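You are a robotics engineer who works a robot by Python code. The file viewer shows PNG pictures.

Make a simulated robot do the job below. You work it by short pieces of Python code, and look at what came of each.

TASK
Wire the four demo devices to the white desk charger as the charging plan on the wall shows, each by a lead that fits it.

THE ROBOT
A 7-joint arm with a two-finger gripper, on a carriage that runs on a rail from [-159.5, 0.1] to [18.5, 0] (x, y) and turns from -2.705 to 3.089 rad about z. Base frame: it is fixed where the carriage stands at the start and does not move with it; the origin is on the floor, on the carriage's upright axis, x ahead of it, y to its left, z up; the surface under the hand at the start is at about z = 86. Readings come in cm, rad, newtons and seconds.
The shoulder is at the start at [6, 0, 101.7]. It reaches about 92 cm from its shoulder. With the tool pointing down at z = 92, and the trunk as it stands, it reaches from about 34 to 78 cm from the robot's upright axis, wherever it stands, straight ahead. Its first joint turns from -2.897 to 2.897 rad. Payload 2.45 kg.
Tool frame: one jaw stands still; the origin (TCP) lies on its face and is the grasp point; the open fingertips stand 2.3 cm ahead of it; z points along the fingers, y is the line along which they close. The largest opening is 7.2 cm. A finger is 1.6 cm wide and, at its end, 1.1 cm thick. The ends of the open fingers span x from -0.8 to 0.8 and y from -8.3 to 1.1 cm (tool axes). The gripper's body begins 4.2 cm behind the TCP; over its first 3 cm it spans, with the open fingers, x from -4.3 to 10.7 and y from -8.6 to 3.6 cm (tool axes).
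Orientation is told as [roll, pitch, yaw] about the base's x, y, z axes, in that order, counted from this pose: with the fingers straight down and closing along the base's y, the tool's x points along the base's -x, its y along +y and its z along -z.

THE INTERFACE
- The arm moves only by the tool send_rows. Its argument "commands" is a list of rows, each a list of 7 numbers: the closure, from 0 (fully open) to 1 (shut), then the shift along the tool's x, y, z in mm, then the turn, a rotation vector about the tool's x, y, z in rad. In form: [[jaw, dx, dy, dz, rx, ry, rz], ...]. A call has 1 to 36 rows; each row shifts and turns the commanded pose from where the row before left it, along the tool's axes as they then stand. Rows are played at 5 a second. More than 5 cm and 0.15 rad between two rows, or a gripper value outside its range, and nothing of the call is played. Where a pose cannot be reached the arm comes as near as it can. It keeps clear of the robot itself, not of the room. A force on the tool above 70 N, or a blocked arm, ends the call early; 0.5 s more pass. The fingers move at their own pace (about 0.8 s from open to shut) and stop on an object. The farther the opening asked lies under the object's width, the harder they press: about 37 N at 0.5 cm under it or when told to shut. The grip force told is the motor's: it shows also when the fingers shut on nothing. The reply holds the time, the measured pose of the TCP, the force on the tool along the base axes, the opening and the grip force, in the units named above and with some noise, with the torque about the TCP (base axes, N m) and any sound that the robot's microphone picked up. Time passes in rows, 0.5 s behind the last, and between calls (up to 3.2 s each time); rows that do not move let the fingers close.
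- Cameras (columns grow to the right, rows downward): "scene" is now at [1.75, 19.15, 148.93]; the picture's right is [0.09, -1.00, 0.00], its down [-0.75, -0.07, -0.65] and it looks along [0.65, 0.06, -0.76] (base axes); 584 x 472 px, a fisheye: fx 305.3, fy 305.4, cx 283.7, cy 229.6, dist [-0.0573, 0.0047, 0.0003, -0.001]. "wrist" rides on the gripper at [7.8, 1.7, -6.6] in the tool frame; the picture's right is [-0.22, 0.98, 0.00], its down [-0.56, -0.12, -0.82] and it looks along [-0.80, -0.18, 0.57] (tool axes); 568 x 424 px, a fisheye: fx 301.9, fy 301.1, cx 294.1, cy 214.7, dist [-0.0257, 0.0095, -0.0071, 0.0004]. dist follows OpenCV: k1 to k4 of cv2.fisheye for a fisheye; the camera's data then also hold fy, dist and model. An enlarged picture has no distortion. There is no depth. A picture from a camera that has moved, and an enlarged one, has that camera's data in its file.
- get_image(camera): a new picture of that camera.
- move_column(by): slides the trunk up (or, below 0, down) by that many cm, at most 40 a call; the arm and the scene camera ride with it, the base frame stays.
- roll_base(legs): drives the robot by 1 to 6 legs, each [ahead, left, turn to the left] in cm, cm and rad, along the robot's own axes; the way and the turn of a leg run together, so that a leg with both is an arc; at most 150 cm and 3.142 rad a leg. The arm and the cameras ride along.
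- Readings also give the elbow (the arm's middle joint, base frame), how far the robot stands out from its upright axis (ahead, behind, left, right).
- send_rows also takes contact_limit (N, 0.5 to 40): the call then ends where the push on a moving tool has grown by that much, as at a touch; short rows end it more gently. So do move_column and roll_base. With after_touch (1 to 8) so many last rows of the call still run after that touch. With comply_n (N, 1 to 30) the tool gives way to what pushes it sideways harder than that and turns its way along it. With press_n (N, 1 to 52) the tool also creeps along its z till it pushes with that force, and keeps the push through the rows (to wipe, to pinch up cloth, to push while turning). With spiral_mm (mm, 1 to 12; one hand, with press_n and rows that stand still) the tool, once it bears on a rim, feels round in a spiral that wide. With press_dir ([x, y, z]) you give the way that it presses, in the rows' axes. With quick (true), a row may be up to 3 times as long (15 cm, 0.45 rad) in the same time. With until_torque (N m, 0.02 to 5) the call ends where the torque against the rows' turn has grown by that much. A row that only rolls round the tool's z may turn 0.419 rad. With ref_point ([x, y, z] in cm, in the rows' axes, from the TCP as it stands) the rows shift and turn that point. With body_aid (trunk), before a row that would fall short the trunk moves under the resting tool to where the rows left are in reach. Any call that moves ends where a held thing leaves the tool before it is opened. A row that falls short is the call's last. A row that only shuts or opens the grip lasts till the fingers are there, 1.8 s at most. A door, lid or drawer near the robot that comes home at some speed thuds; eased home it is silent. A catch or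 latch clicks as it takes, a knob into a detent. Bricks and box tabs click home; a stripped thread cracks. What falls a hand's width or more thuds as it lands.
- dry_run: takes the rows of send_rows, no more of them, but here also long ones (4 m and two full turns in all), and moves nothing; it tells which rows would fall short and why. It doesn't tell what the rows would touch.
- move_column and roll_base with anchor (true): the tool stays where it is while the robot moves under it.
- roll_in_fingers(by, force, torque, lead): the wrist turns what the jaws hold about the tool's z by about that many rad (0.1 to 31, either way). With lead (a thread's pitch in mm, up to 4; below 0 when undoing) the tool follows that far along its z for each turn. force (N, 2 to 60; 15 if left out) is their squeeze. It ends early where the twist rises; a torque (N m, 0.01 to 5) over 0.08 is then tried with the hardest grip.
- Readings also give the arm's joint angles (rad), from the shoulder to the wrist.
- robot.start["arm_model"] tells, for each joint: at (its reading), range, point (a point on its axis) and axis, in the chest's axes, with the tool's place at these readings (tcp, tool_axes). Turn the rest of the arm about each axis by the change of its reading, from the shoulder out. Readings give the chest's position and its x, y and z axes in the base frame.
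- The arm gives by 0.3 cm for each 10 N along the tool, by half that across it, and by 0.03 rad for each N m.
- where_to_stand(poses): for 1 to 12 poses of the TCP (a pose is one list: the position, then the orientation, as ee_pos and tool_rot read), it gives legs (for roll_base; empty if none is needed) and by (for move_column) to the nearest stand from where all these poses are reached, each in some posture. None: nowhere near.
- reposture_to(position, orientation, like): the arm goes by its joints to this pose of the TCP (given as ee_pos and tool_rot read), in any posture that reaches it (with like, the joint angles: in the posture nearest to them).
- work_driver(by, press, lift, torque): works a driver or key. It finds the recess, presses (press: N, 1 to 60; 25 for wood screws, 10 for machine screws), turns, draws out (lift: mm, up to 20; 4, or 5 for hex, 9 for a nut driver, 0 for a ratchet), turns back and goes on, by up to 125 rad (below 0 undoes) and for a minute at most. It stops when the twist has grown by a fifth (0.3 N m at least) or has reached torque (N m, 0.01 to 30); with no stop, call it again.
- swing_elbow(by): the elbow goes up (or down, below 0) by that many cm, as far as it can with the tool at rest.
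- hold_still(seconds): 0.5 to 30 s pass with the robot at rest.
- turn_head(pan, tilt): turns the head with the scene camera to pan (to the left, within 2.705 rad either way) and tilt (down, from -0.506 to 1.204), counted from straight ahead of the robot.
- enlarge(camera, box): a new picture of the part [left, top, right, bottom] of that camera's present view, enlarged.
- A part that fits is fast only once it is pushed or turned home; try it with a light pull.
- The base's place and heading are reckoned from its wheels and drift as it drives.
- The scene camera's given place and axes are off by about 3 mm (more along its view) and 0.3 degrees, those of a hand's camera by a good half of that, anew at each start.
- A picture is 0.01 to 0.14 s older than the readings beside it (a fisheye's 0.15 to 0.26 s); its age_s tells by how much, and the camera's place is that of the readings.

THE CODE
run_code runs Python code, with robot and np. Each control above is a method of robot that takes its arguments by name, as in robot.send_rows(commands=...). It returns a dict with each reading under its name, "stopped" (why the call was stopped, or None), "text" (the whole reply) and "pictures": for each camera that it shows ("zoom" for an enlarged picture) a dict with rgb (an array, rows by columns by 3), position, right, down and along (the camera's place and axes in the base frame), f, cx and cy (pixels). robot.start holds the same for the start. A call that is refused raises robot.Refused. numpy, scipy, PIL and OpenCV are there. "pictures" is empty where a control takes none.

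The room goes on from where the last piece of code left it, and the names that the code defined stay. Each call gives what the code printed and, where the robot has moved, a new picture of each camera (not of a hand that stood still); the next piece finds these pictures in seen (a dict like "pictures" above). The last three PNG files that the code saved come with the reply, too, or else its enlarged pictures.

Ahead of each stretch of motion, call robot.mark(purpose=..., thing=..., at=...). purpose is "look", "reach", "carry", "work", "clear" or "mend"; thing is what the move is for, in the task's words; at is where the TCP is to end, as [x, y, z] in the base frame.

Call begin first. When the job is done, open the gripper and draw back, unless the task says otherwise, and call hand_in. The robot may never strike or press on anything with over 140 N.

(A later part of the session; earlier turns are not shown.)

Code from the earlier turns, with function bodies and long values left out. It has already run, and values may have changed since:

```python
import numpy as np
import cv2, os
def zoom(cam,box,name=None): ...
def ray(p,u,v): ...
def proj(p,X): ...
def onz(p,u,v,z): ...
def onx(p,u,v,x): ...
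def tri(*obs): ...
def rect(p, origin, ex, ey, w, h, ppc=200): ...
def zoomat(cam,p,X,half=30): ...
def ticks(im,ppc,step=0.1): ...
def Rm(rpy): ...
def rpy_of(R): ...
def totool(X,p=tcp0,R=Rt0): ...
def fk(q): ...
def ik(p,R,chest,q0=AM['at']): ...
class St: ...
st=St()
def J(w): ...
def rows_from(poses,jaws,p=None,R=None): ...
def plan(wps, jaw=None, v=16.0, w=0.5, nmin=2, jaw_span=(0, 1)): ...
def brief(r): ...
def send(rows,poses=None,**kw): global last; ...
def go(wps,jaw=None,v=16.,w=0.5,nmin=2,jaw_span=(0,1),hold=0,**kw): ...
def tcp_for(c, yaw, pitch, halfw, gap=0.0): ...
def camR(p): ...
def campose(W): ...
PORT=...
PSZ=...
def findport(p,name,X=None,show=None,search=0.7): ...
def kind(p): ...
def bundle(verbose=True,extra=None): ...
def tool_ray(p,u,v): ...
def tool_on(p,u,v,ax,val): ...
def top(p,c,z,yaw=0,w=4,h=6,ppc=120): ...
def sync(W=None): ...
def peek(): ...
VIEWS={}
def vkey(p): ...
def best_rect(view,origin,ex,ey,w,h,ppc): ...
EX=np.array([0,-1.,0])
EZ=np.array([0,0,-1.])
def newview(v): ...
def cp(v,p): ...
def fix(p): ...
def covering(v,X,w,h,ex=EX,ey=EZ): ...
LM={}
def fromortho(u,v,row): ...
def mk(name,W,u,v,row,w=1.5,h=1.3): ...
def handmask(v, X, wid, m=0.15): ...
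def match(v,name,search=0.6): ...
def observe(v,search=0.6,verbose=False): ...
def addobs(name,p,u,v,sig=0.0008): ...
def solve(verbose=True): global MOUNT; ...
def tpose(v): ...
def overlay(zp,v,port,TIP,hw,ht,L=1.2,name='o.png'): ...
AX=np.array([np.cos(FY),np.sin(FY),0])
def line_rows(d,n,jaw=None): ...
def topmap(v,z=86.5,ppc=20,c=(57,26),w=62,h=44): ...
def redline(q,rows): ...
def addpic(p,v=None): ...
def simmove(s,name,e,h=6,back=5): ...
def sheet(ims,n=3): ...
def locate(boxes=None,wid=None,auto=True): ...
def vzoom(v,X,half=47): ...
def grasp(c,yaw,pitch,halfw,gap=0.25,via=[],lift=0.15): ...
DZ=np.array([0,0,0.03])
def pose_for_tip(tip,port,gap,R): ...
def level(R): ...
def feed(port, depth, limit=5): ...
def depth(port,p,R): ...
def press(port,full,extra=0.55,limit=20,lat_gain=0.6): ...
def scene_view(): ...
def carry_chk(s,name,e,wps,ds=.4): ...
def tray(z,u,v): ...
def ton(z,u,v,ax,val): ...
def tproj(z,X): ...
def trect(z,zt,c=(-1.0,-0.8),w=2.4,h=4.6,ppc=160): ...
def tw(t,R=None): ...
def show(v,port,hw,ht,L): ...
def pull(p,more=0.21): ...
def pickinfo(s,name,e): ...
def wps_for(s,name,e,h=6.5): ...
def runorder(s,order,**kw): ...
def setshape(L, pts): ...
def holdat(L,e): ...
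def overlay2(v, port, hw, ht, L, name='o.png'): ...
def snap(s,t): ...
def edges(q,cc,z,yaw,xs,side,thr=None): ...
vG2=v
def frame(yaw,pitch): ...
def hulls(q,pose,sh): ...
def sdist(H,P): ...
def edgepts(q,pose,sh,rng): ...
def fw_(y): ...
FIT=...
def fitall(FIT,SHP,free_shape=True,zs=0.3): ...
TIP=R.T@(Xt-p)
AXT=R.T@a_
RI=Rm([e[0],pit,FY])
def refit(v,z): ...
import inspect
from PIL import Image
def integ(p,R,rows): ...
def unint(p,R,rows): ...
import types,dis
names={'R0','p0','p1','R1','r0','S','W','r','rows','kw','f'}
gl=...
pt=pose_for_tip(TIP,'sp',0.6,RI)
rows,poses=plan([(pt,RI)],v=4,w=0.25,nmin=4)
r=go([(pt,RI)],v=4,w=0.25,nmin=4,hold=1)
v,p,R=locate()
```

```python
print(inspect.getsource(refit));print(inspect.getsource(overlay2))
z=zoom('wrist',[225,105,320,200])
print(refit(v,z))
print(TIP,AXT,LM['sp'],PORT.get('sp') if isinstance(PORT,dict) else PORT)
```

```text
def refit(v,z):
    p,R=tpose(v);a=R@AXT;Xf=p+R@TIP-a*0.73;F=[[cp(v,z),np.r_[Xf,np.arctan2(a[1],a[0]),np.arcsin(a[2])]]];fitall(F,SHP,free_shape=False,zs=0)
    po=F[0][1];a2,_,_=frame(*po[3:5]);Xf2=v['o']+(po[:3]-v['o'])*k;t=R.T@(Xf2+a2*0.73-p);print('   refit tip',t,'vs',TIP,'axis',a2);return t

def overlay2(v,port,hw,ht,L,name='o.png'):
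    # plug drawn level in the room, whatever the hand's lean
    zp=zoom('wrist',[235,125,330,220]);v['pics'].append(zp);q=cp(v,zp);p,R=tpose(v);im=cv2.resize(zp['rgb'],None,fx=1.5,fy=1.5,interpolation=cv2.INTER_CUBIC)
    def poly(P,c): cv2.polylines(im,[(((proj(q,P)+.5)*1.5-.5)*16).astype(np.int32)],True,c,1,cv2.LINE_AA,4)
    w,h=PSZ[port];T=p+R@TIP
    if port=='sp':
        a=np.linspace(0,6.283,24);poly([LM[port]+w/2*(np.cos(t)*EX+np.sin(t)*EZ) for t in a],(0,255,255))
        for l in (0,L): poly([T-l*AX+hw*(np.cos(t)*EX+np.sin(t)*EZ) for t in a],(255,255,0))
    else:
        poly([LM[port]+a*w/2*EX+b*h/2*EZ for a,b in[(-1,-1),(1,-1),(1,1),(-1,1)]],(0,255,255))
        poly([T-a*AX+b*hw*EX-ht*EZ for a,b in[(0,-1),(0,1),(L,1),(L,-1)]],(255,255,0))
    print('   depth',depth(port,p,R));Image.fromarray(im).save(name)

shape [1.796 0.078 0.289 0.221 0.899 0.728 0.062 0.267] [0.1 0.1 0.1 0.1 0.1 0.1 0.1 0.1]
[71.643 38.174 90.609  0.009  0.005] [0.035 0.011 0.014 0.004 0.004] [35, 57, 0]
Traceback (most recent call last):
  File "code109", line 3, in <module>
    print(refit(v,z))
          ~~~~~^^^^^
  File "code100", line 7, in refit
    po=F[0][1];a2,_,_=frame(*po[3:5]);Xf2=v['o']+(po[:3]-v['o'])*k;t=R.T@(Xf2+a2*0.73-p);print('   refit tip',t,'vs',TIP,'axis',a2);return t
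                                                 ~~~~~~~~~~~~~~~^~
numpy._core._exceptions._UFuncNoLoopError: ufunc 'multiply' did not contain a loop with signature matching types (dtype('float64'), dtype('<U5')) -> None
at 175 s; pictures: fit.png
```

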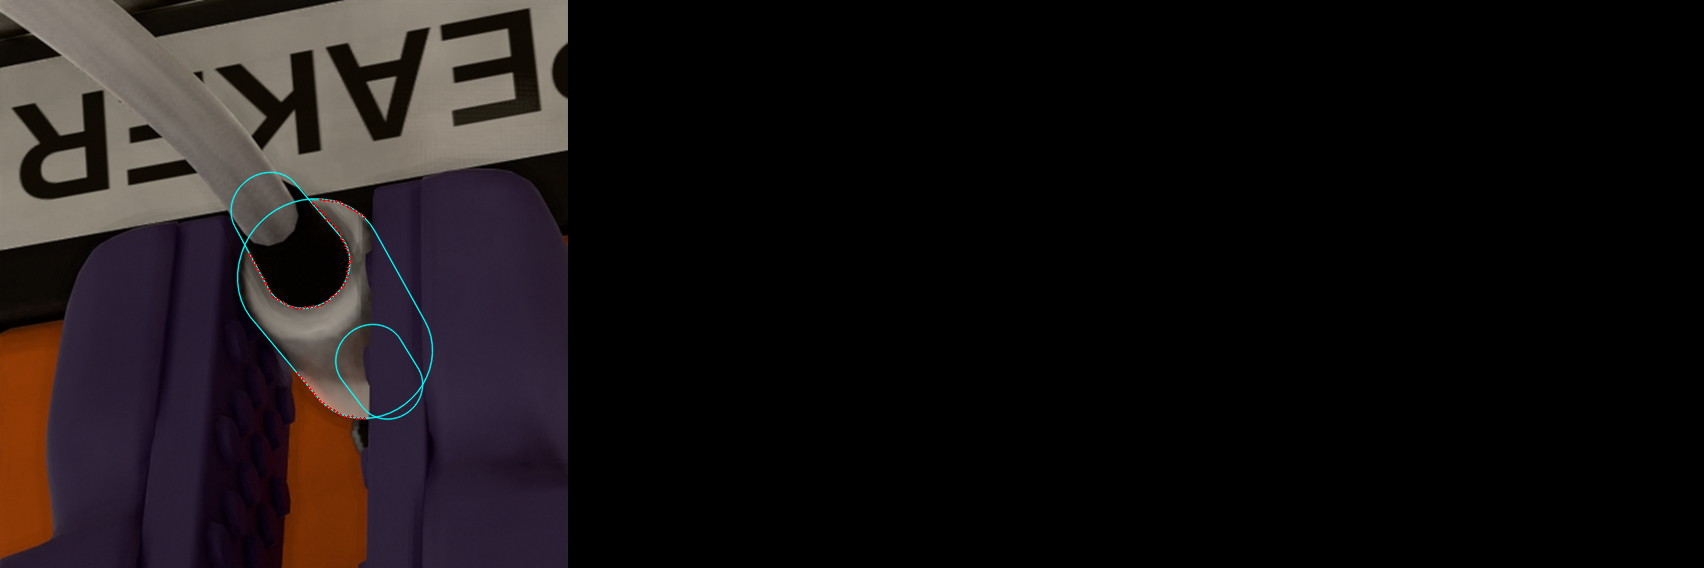

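```python
import linecache
po_=FIT[4][1];a__,_,_=frame(*po_[3:5]);cam_=vG2['o'];Xc_=po_[:3]-0.9*a__;k=(cam_[2]-86.705)/(cam_[2]-Xc_[2]);print('scale',k)
tfit=refit(v,z)
print(LM['sp'],PSZ['sp'],DZ)
ims=[]
for vv in list(VIEWS.values())[-4:]:
    best=None
    for pic in vv['pics'][1:]:
        q_=cp(vv,pic);uv=proj(q_,LM['sp'])[0]
        if 60<uv[0]<508 and 60<uv[1]<508 and (best is None or pic['f']>best[0]['f']): best=(pic,q_,uv)
    if best is None: continue
    pic,q_,uv=best;sc=6;x0,y0=int(uv[0])-55,int(uv[1])-55
    im=cv2.resize(pic['rgb'][y0:y0+110,x0:x0+110],None,fx=sc,fy=sc,interpolation=cv2.INTER_CUBIC)
    for rad in (0.3,0.37):
        P_=[LM['sp']+rad*(np.cos(t)*EX+np.sin(t)*EZ) for t in np.linspace(0,6.283,40)]
        cv2.polylines(im,[(((proj(q_,P_)-[x0,y0]+.5)*sc-.5)*16).astype(np.int32)],True,(0,255,255),1,cv2.LINE_AA,4)
    ims.append(im)
Image.fromarray(np.hstack(ims[-3:])).save('ring.png')
```

```text
scale 1.003574038815868
shape [1.796 0.078 0.289 0.221 0.899 0.728 0.062 0.267] [0.1 0.1 0.1 0.1 0.1 0.1 0.1 0.1]
[71.643 38.174 90.609  0.009  0.005] [0.035 0.011 0.014 0.004 0.004] [35, 57, 0]
   refit tip [-1.616 -0.572  2.703] vs [-1.64  -0.589  2.721] axis [1.    0.009 0.005]
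[73.086 38.075 90.68 ] (0.68, 0.68) [0.   0.   0.03]
at 175 s; pictures: fit.png, ring.png
```

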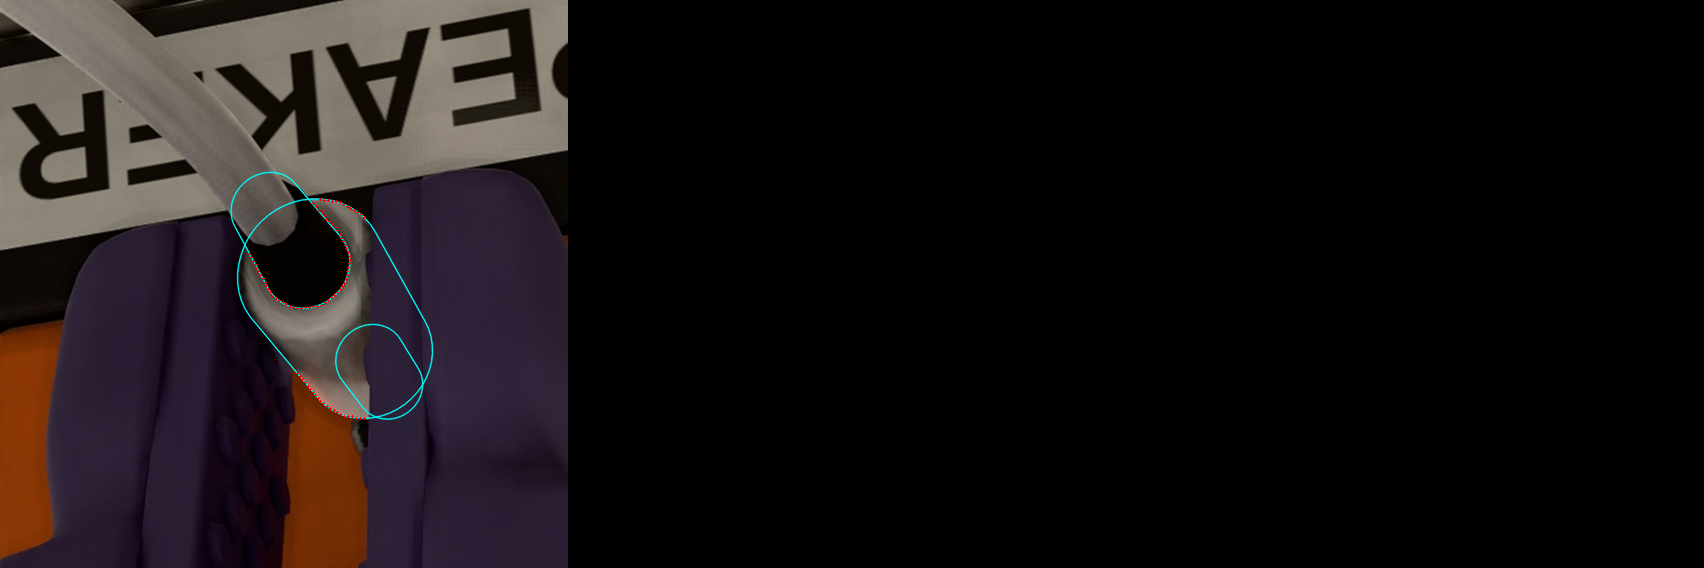

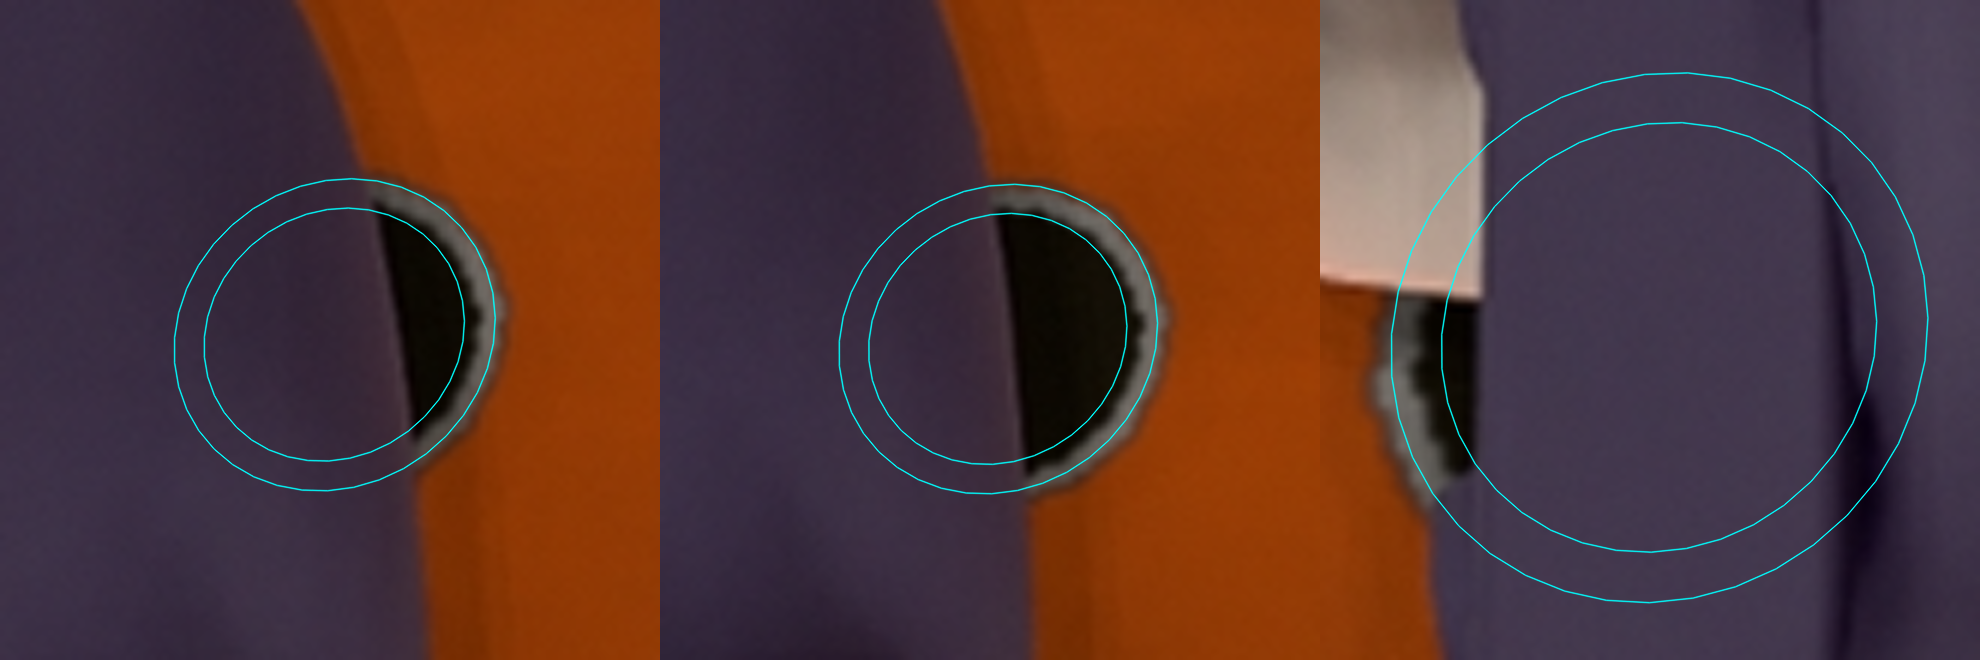

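```python
TIP=(TIP+tfit)/2
st.p,st.R=p.copy(),R.copy()
robot.mark(purpose='work',thing="white lead's barrel plug into the speaker",at=[float(x) for x in pose_for_tip(TIP,'sp',-0.73,R)])
r=feed('sp',0.3,limit=6)
print(r['text'][:400])
v,p,R=locate();print(depth('sp',p,R))
overlay2(v,'sp',0.275,0,0.73)
```

```text
gap 0.656 lateral [-0.    -0.087  0.116]
t 178.1 pos [70.72, 38.98, 92.58] rot [-0.008, -0.431, -0.001] F [0.6, -2.4, -0.1] T [-0.05, -0.03, -0.07] w 0.82 gf 36.9 stopped: stopped in row 10: the force on the tool changed by as much as was asked; the commanded pose now lies on the row's line, as far along as the tool got
   > joints allow a turn about the tool's z of: [3.316, -4.014]
   > stopped in row 10: the force on the tool changed by as much as was asked; the commanded pose now lies on the row's line, as far along as the tool got
   cmd [70.72 38.98 92.58] [-0.008 -0.431 -0.001]
clock: 178.1
ee_pos: [70.72, 38.98, 92.58]
tool_rot: [-0.008, -0.431, -0.001]
ft_force: [0.6, -2.4, -0.1]
torque: [-0.05, -0.03, -0.07]
gripper_width: 0.82
grip_force: 36.9
joint angles: [-0.885, 0.78, -0.216, 1.543, -0.447, 0.62, 0.824]
elbow: [41.11, 23.54, 127.99]
joints allow a turn about the tool's z of: [3.316, -4.014]
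trunk travel left (down, up): [-50.0, 9.0]
robot x, y, heading: [14.82, -
   marks 15 med/max mrad 0.27 2.08 sd [0.009 0.008 0.014] e [-0.006 -0.081  0.062]
   located [70.66  38.714 92.588] [-0.009 -0.431 -0.002] minus cmd [-0.06  -0.266  0.008] [-0.001 -0.    -0.001]
[0.184 0.03  0.1  ]
   depth [0.184 0.03  0.1  ]
at 178 s; pictures: scene, wrist, o.png
```

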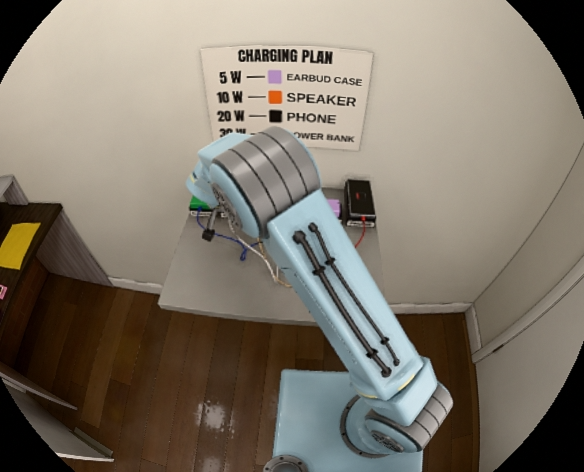

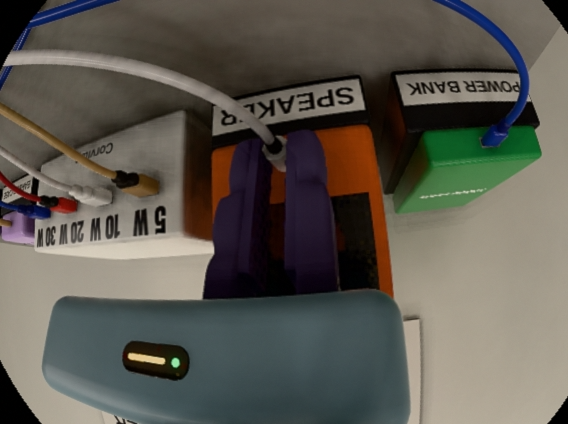

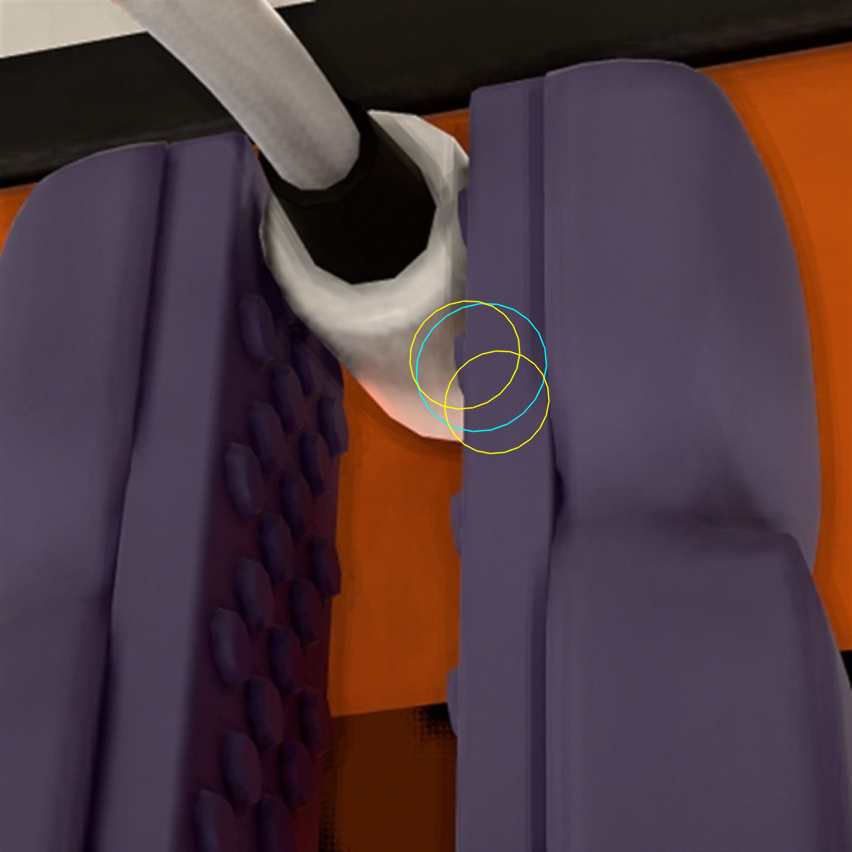

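```python
z=zoom('wrist',[225,105,320,200]);t2=refit(v,z)
print(p+R@t2-LM['sp']-DZ)
```

```text
shape [1.796 0.078 0.289 0.221 0.899 0.728 0.062 0.267] [0.1 0.1 0.1 0.1 0.1 0.1 0.1 0.1]
[72.478 38.113 90.786 -0.005 -0.04 ] [0.034 0.011 0.014 0.004 0.004] [37, 57, 0]
   refit tip [-1.581 -0.584  2.767] vs [-1.628 -0.58   2.712] axis [ 0.999 -0.005 -0.04 ]
[0.164 0.026 0.031]
at 178 s; pictures: fit.png
```

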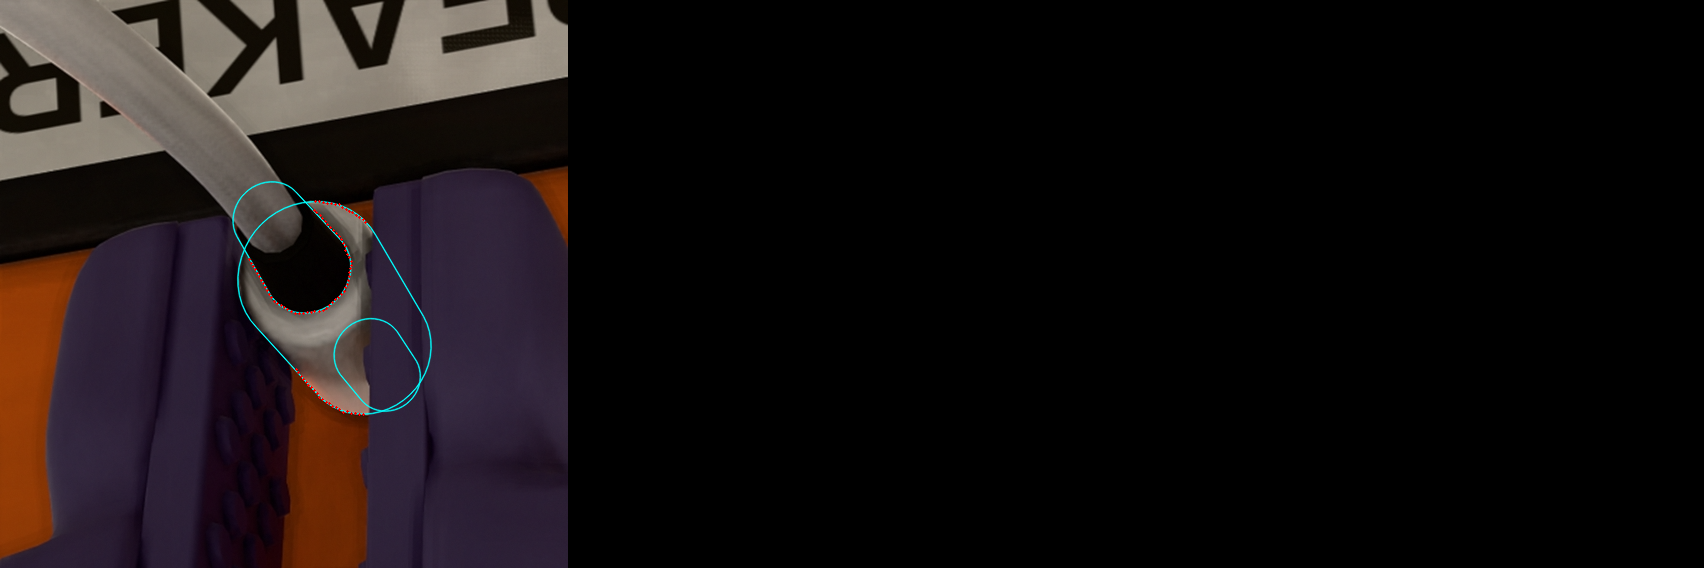

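```python
st.p,st.R=p.copy(),R.copy()
L_=0.75-0.18+0.55
rows=line_rows(np.array([0,-0.05,-0.11])+AX*0.08,1)+line_rows(AX*(L_-0.08)+np.array([0,0,-0.09]),9)+[[1,0,0,0,0,0,0]]
r=send(rows,contact_limit=19)
v,p,R=locate();print(depth('sp',p,R))
z=zoom('wrist',[225,105,320,200]);t2=refit(v,z);print(p+R@t2-LM['sp']-DZ)
```

```text
t 180.4 pos [71.27, 38.73, 92.51] rot [-0.003, -0.431, 0.001] F [-12.4, -3.6, 3.6] T [-0.1, 0.15, -0.15] w 0.82 gf 36.8 stopped: None
   > joints allow a turn about the tool's z of: [3.316, -4.014]
   > heard: snap
   cmd [71.78  38.662 92.388] [-0.009 -0.431 -0.002]
   marks 16 med/max mrad 0.28 1.82 sd [0.01  0.008 0.014] e [ 0.042 -0.116  0.055]
   located [71.237 38.69  92.512] [-0.002 -0.435  0.001] minus cmd [-0.544  0.028  0.124] [ 0.006 -0.003  0.003]
[0.769 0.031 0.029]
shape [1.796 0.078 0.289 0.221 0.899 0.728 0.062 0.267] [0.1 0.1 0.1 0.1 0.1 0.1 0.1 0.1]
[73.062 38.11  90.748  0.001 -0.001] [0.035 0.011 0.014 0.004 0.004] [37, 57, 0]
   refit tip [-1.605 -0.584  2.709] vs [-1.628 -0.58   2.712] axis [ 1.     0.001 -0.001]
[0.748 0.027 0.022]
at 180 s; pictures: scene, wrist, fit.png
```

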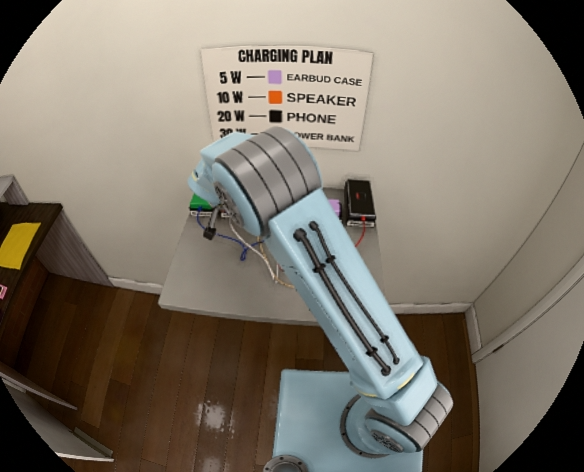

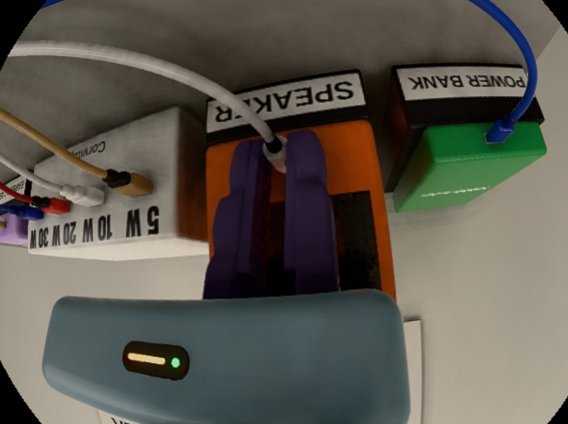

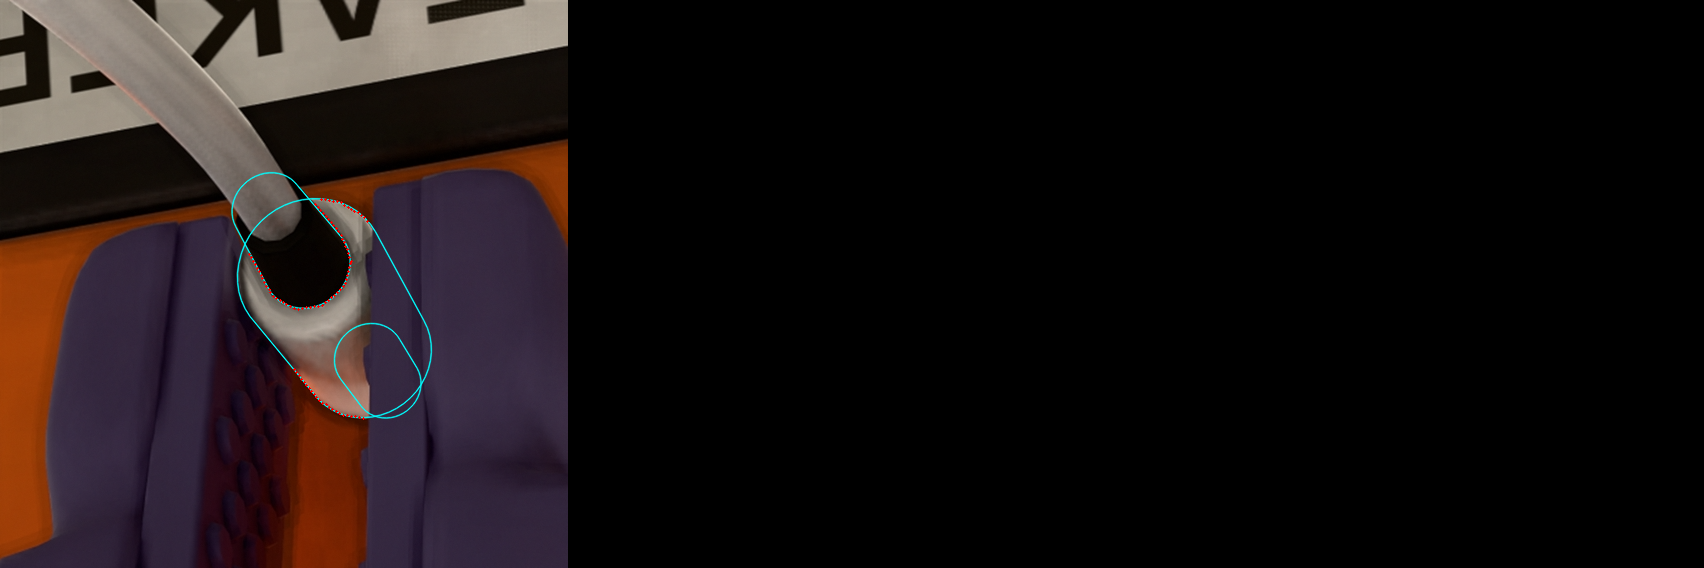

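```python
robot.mark(purpose='work',thing="white lead's barrel plug in the speaker, light pull",at=[float(x) for x in p])
over=(st.p-p)@AX
r=send(line_rows(-AX*(over+0.16)+np.array([0,0,0.09]),3)+[[1,0,0,0,0,0,0]]*2)
v,p,R=locate();print(depth('sp',p,R))
z=zoom('wrist',[225,105,320,200]);t2=refit(v,z);print(p+R@t2-LM['sp']-DZ)
```

```text
t 181.5 pos [71.25, 38.73, 92.48] rot [0.0, -0.443, 0.002] F [2.7, -1.7, 1.6] T [-0.1, -0.09, -0.03] w 0.82 gf 37.0 stopped: None
   > mean force: [1.71, -2.32, 2.0]
   > joints allow a turn about the tool's z of: [3.316, -4.014]
   cmd [71.076 38.664 92.478] [-0.009 -0.431 -0.002]
   marks 16 med/max mrad 0.24 1.89 sd [0.007 0.007 0.013] e [-0.024 -0.044  0.072]
   located [71.227 38.679 92.475] [ 0.    -0.444  0.001] minus cmd [ 0.15   0.015 -0.003] [ 0.009 -0.012  0.003]
[0.776 0.026 0.015]
shape [1.796 0.078 0.289 0.221 0.899 0.728 0.062 0.267] [0.1 0.1 0.1 0.1 0.1 0.1 0.1 0.1]
[73.063 38.107 90.739  0.003  0.019] [0.035 0.011 0.014 0.004 0.004] [37, 58, 0]
   refit tip [-1.609 -0.58   2.689] vs [-1.628 -0.58   2.712] axis [1.    0.003 0.019]
[0.749 0.026 0.027]
at 182 s; pictures: scene, wrist, fit.png
```

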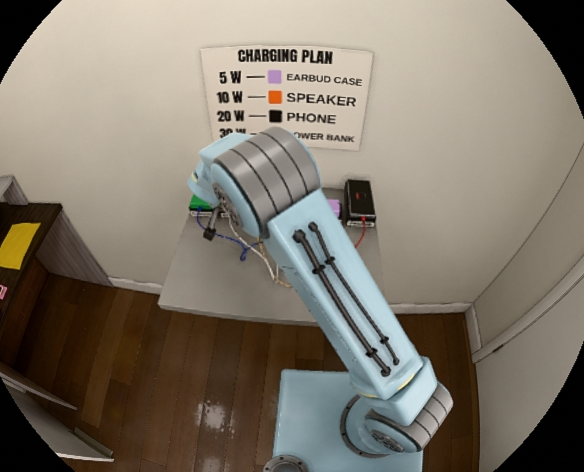

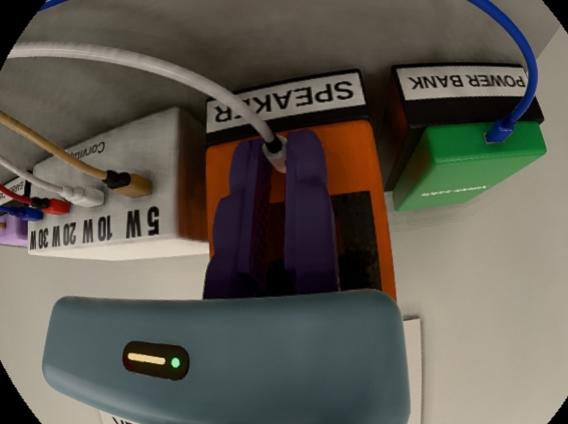

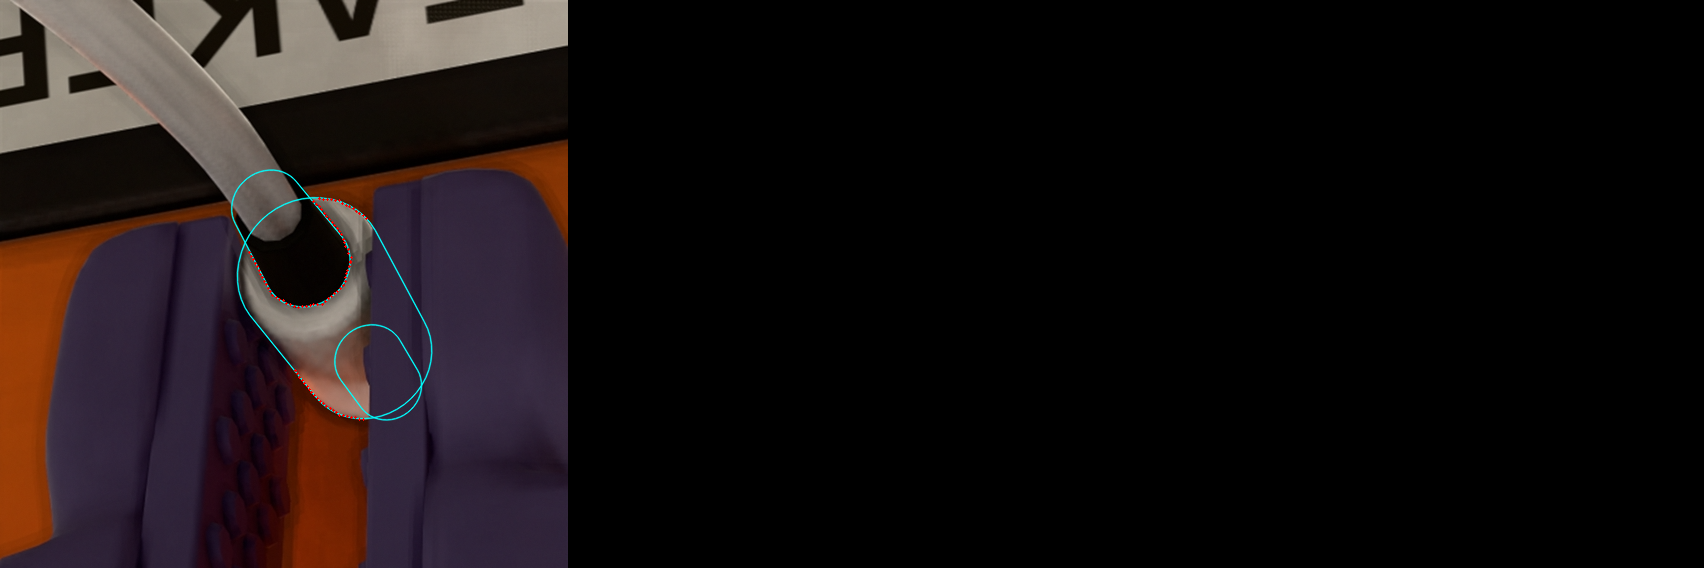

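```python
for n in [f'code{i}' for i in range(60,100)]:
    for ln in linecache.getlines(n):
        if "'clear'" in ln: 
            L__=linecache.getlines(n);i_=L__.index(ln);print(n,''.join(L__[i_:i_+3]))
print({n:LM[n].round(1) for n in PORT})
```

```text
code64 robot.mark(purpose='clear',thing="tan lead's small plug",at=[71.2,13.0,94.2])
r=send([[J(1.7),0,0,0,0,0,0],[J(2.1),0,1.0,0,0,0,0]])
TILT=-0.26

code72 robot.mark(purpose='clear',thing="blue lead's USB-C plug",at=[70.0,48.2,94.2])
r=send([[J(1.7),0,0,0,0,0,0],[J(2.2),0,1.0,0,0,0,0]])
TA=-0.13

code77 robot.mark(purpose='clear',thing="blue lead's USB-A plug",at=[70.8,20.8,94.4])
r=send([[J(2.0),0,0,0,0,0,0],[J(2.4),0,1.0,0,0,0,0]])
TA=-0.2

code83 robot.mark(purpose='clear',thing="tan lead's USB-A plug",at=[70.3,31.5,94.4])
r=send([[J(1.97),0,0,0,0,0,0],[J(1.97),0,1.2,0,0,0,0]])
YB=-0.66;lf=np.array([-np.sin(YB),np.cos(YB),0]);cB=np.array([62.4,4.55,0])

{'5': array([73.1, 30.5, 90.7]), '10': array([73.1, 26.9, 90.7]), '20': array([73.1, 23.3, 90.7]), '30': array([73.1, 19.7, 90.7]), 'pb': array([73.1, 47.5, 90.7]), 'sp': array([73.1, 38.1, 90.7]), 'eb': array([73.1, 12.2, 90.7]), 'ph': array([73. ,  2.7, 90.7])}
at 182 s; pictures: none, as the robot has not moved
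```

```python
pe=np.array([58.,31.,108.])
robot.mark(purpose='clear',thing="white lead's barrel plug",at=[float(x) for x in pe])
r=send([[J(1.6),0,0,0,0,0,0],[J(2.0),0,1.0,0,0,0,0]])
zt=st.R[:,2]
wps=[(st.p-zt*3.5,None),(st.p-zt*8+np.array([-1.0,-0.8,0]),None),(pe,[0,-0.40,0.0])]
rows,poses=plan(wps,jaw=J(7.2),v=14,jaw_span=(0.45,1))
dr=robot.dry_run(commands=rows)['text'];print(len(rows),dr)
if 'every row' in dr and r['gripper_width']>1.4:
    r=go(wps,jaw=J(7.2),v=14,jaw_span=(0.45,1),hold=1)
    W=robot.get_image(camera='wrist')['pictures']['wrist']
    Image.fromarray(W['rgb']).resize((1136,848),Image.LANCZOS).save('w.png')
```

```text
t 182.5 pos [71.01, 39.08, 92.23] rot [-0.001, -0.436, 0.003] F [-0.2, -0.5, -0.6] T [0.02, 0.0, -0.01] w 2.05 gf 0.1 stopped: None
   > joints allow a turn about the tool's z of: [3.316, -4.014]
   cmd [71.077 38.764 92.477] [-0.009 -0.431 -0.002]
12 every row is in reach
t 185.2 pos [56.79, 29.88, 109.06] rot [0.005, -0.407, 0.003] F [0.9, -0.1, -0.4] T [-0.01, 0.0, -0.03] w 7.15 gf 0.1 stopped: None
   > joints allow a turn about the tool's z of: [4.363, -3.665]
   cmd [ 58.  31. 108.] [-0.  -0.4  0. ]
at 185 s; pictures: scene, wrist, w.png
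```

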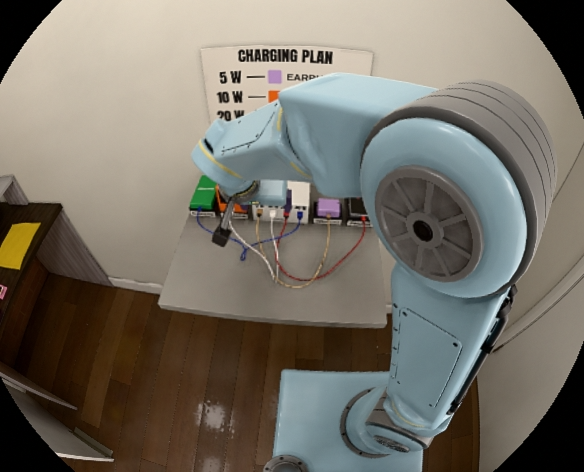

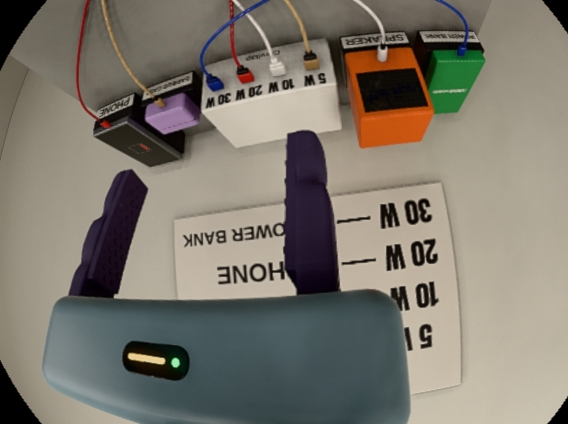

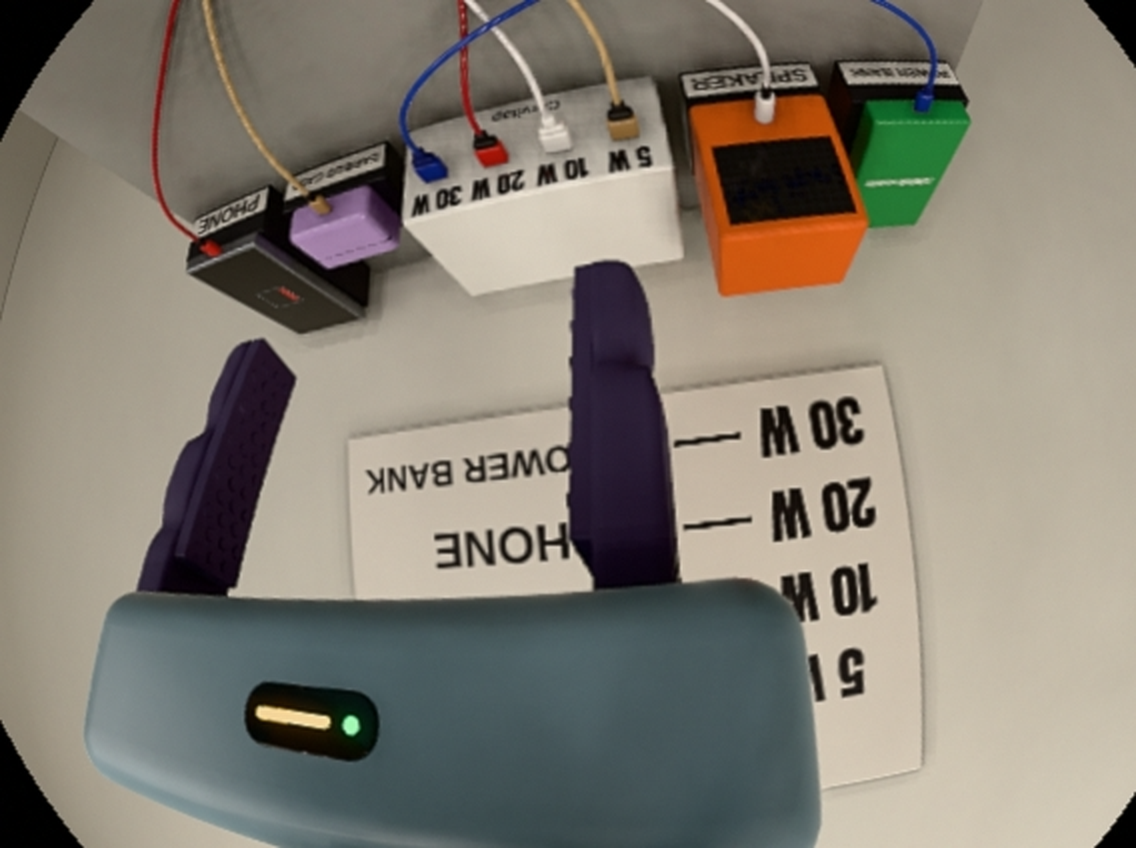

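```python
boxes=[[75,95,135,155],[130,75,190,135],[195,45,265,115],[260,35,330,105],[352,25,412,85],[432,20,492,80]]
ims=[zoom('wrist',b)['rgb'][::-1,::-1] for b in boxes][::-1]
Image.fromarray(sheet(ims,3)).save('plugs.png')
zs=zoom('scene',[180,165,390,310]);Image.fromarray(zs['rgb']).resize((zs['rgb'].shape[1]*2,zs['rgb'].shape[0]*2),Image.LANCZOS).save('sc.png')
```

```text
at 185 s; pictures: plugs.png, sc.png
```

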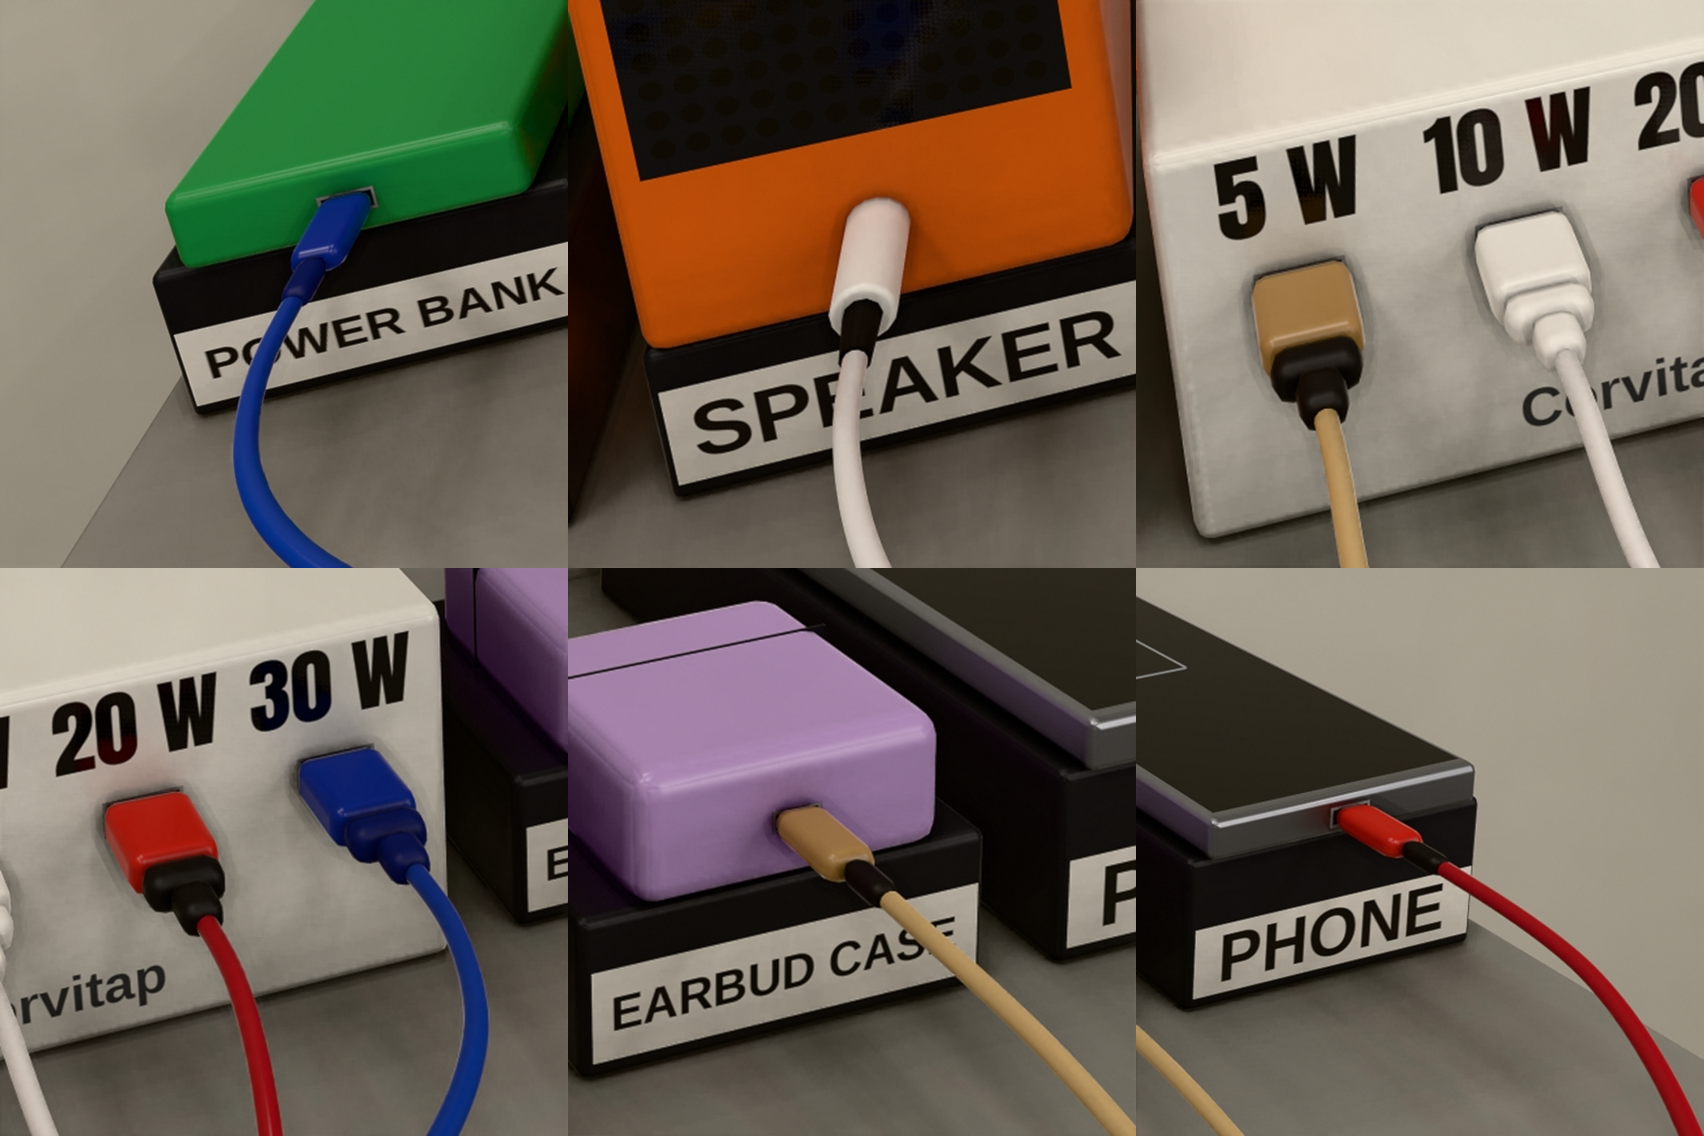

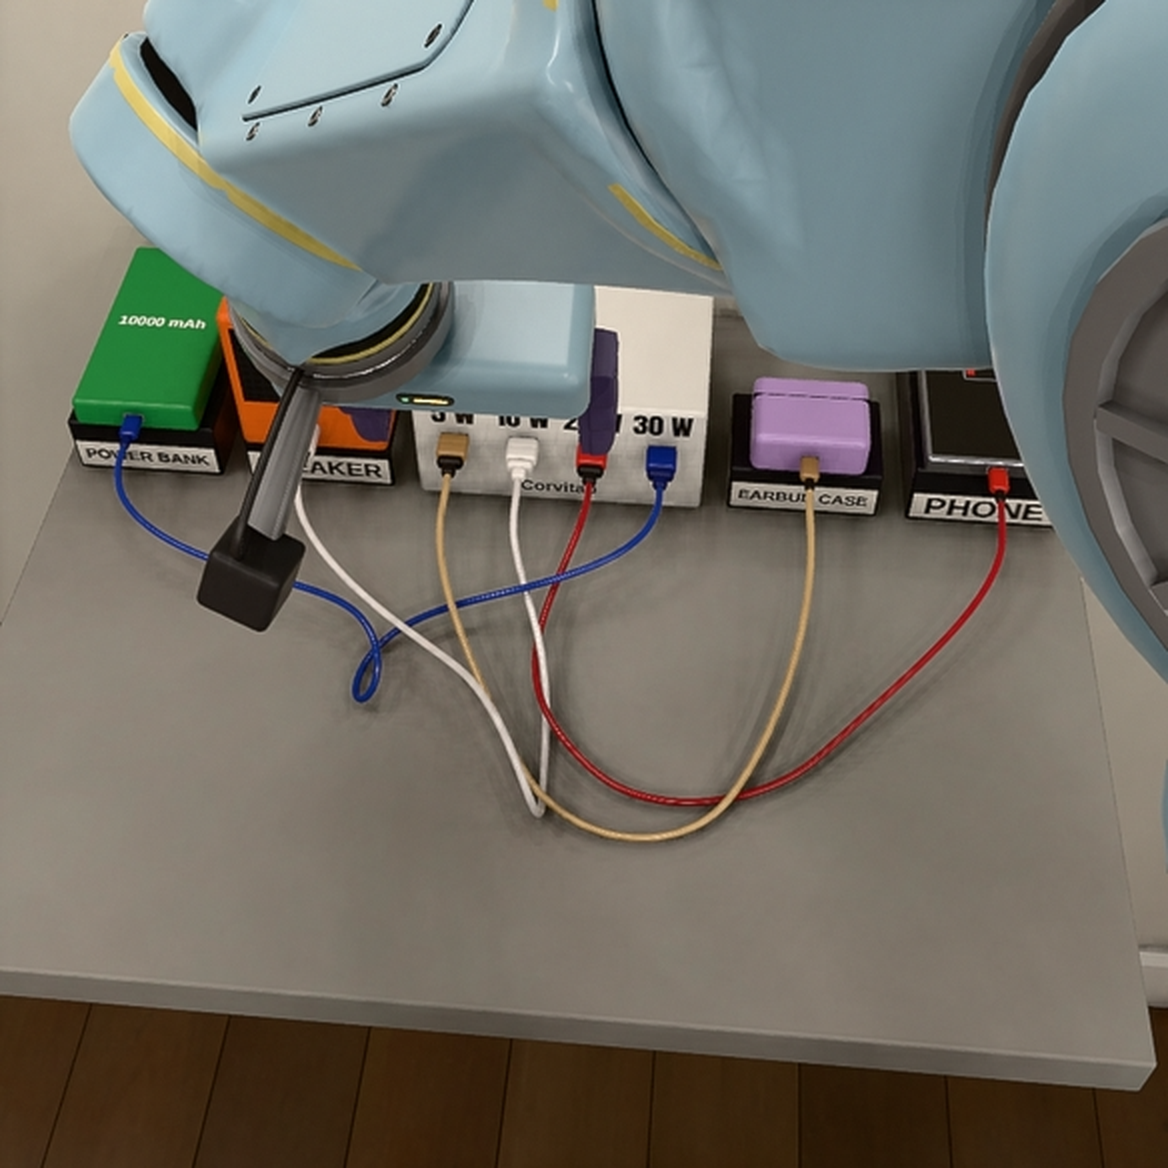

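Request:
hand_in()

```text
Handed in.
```

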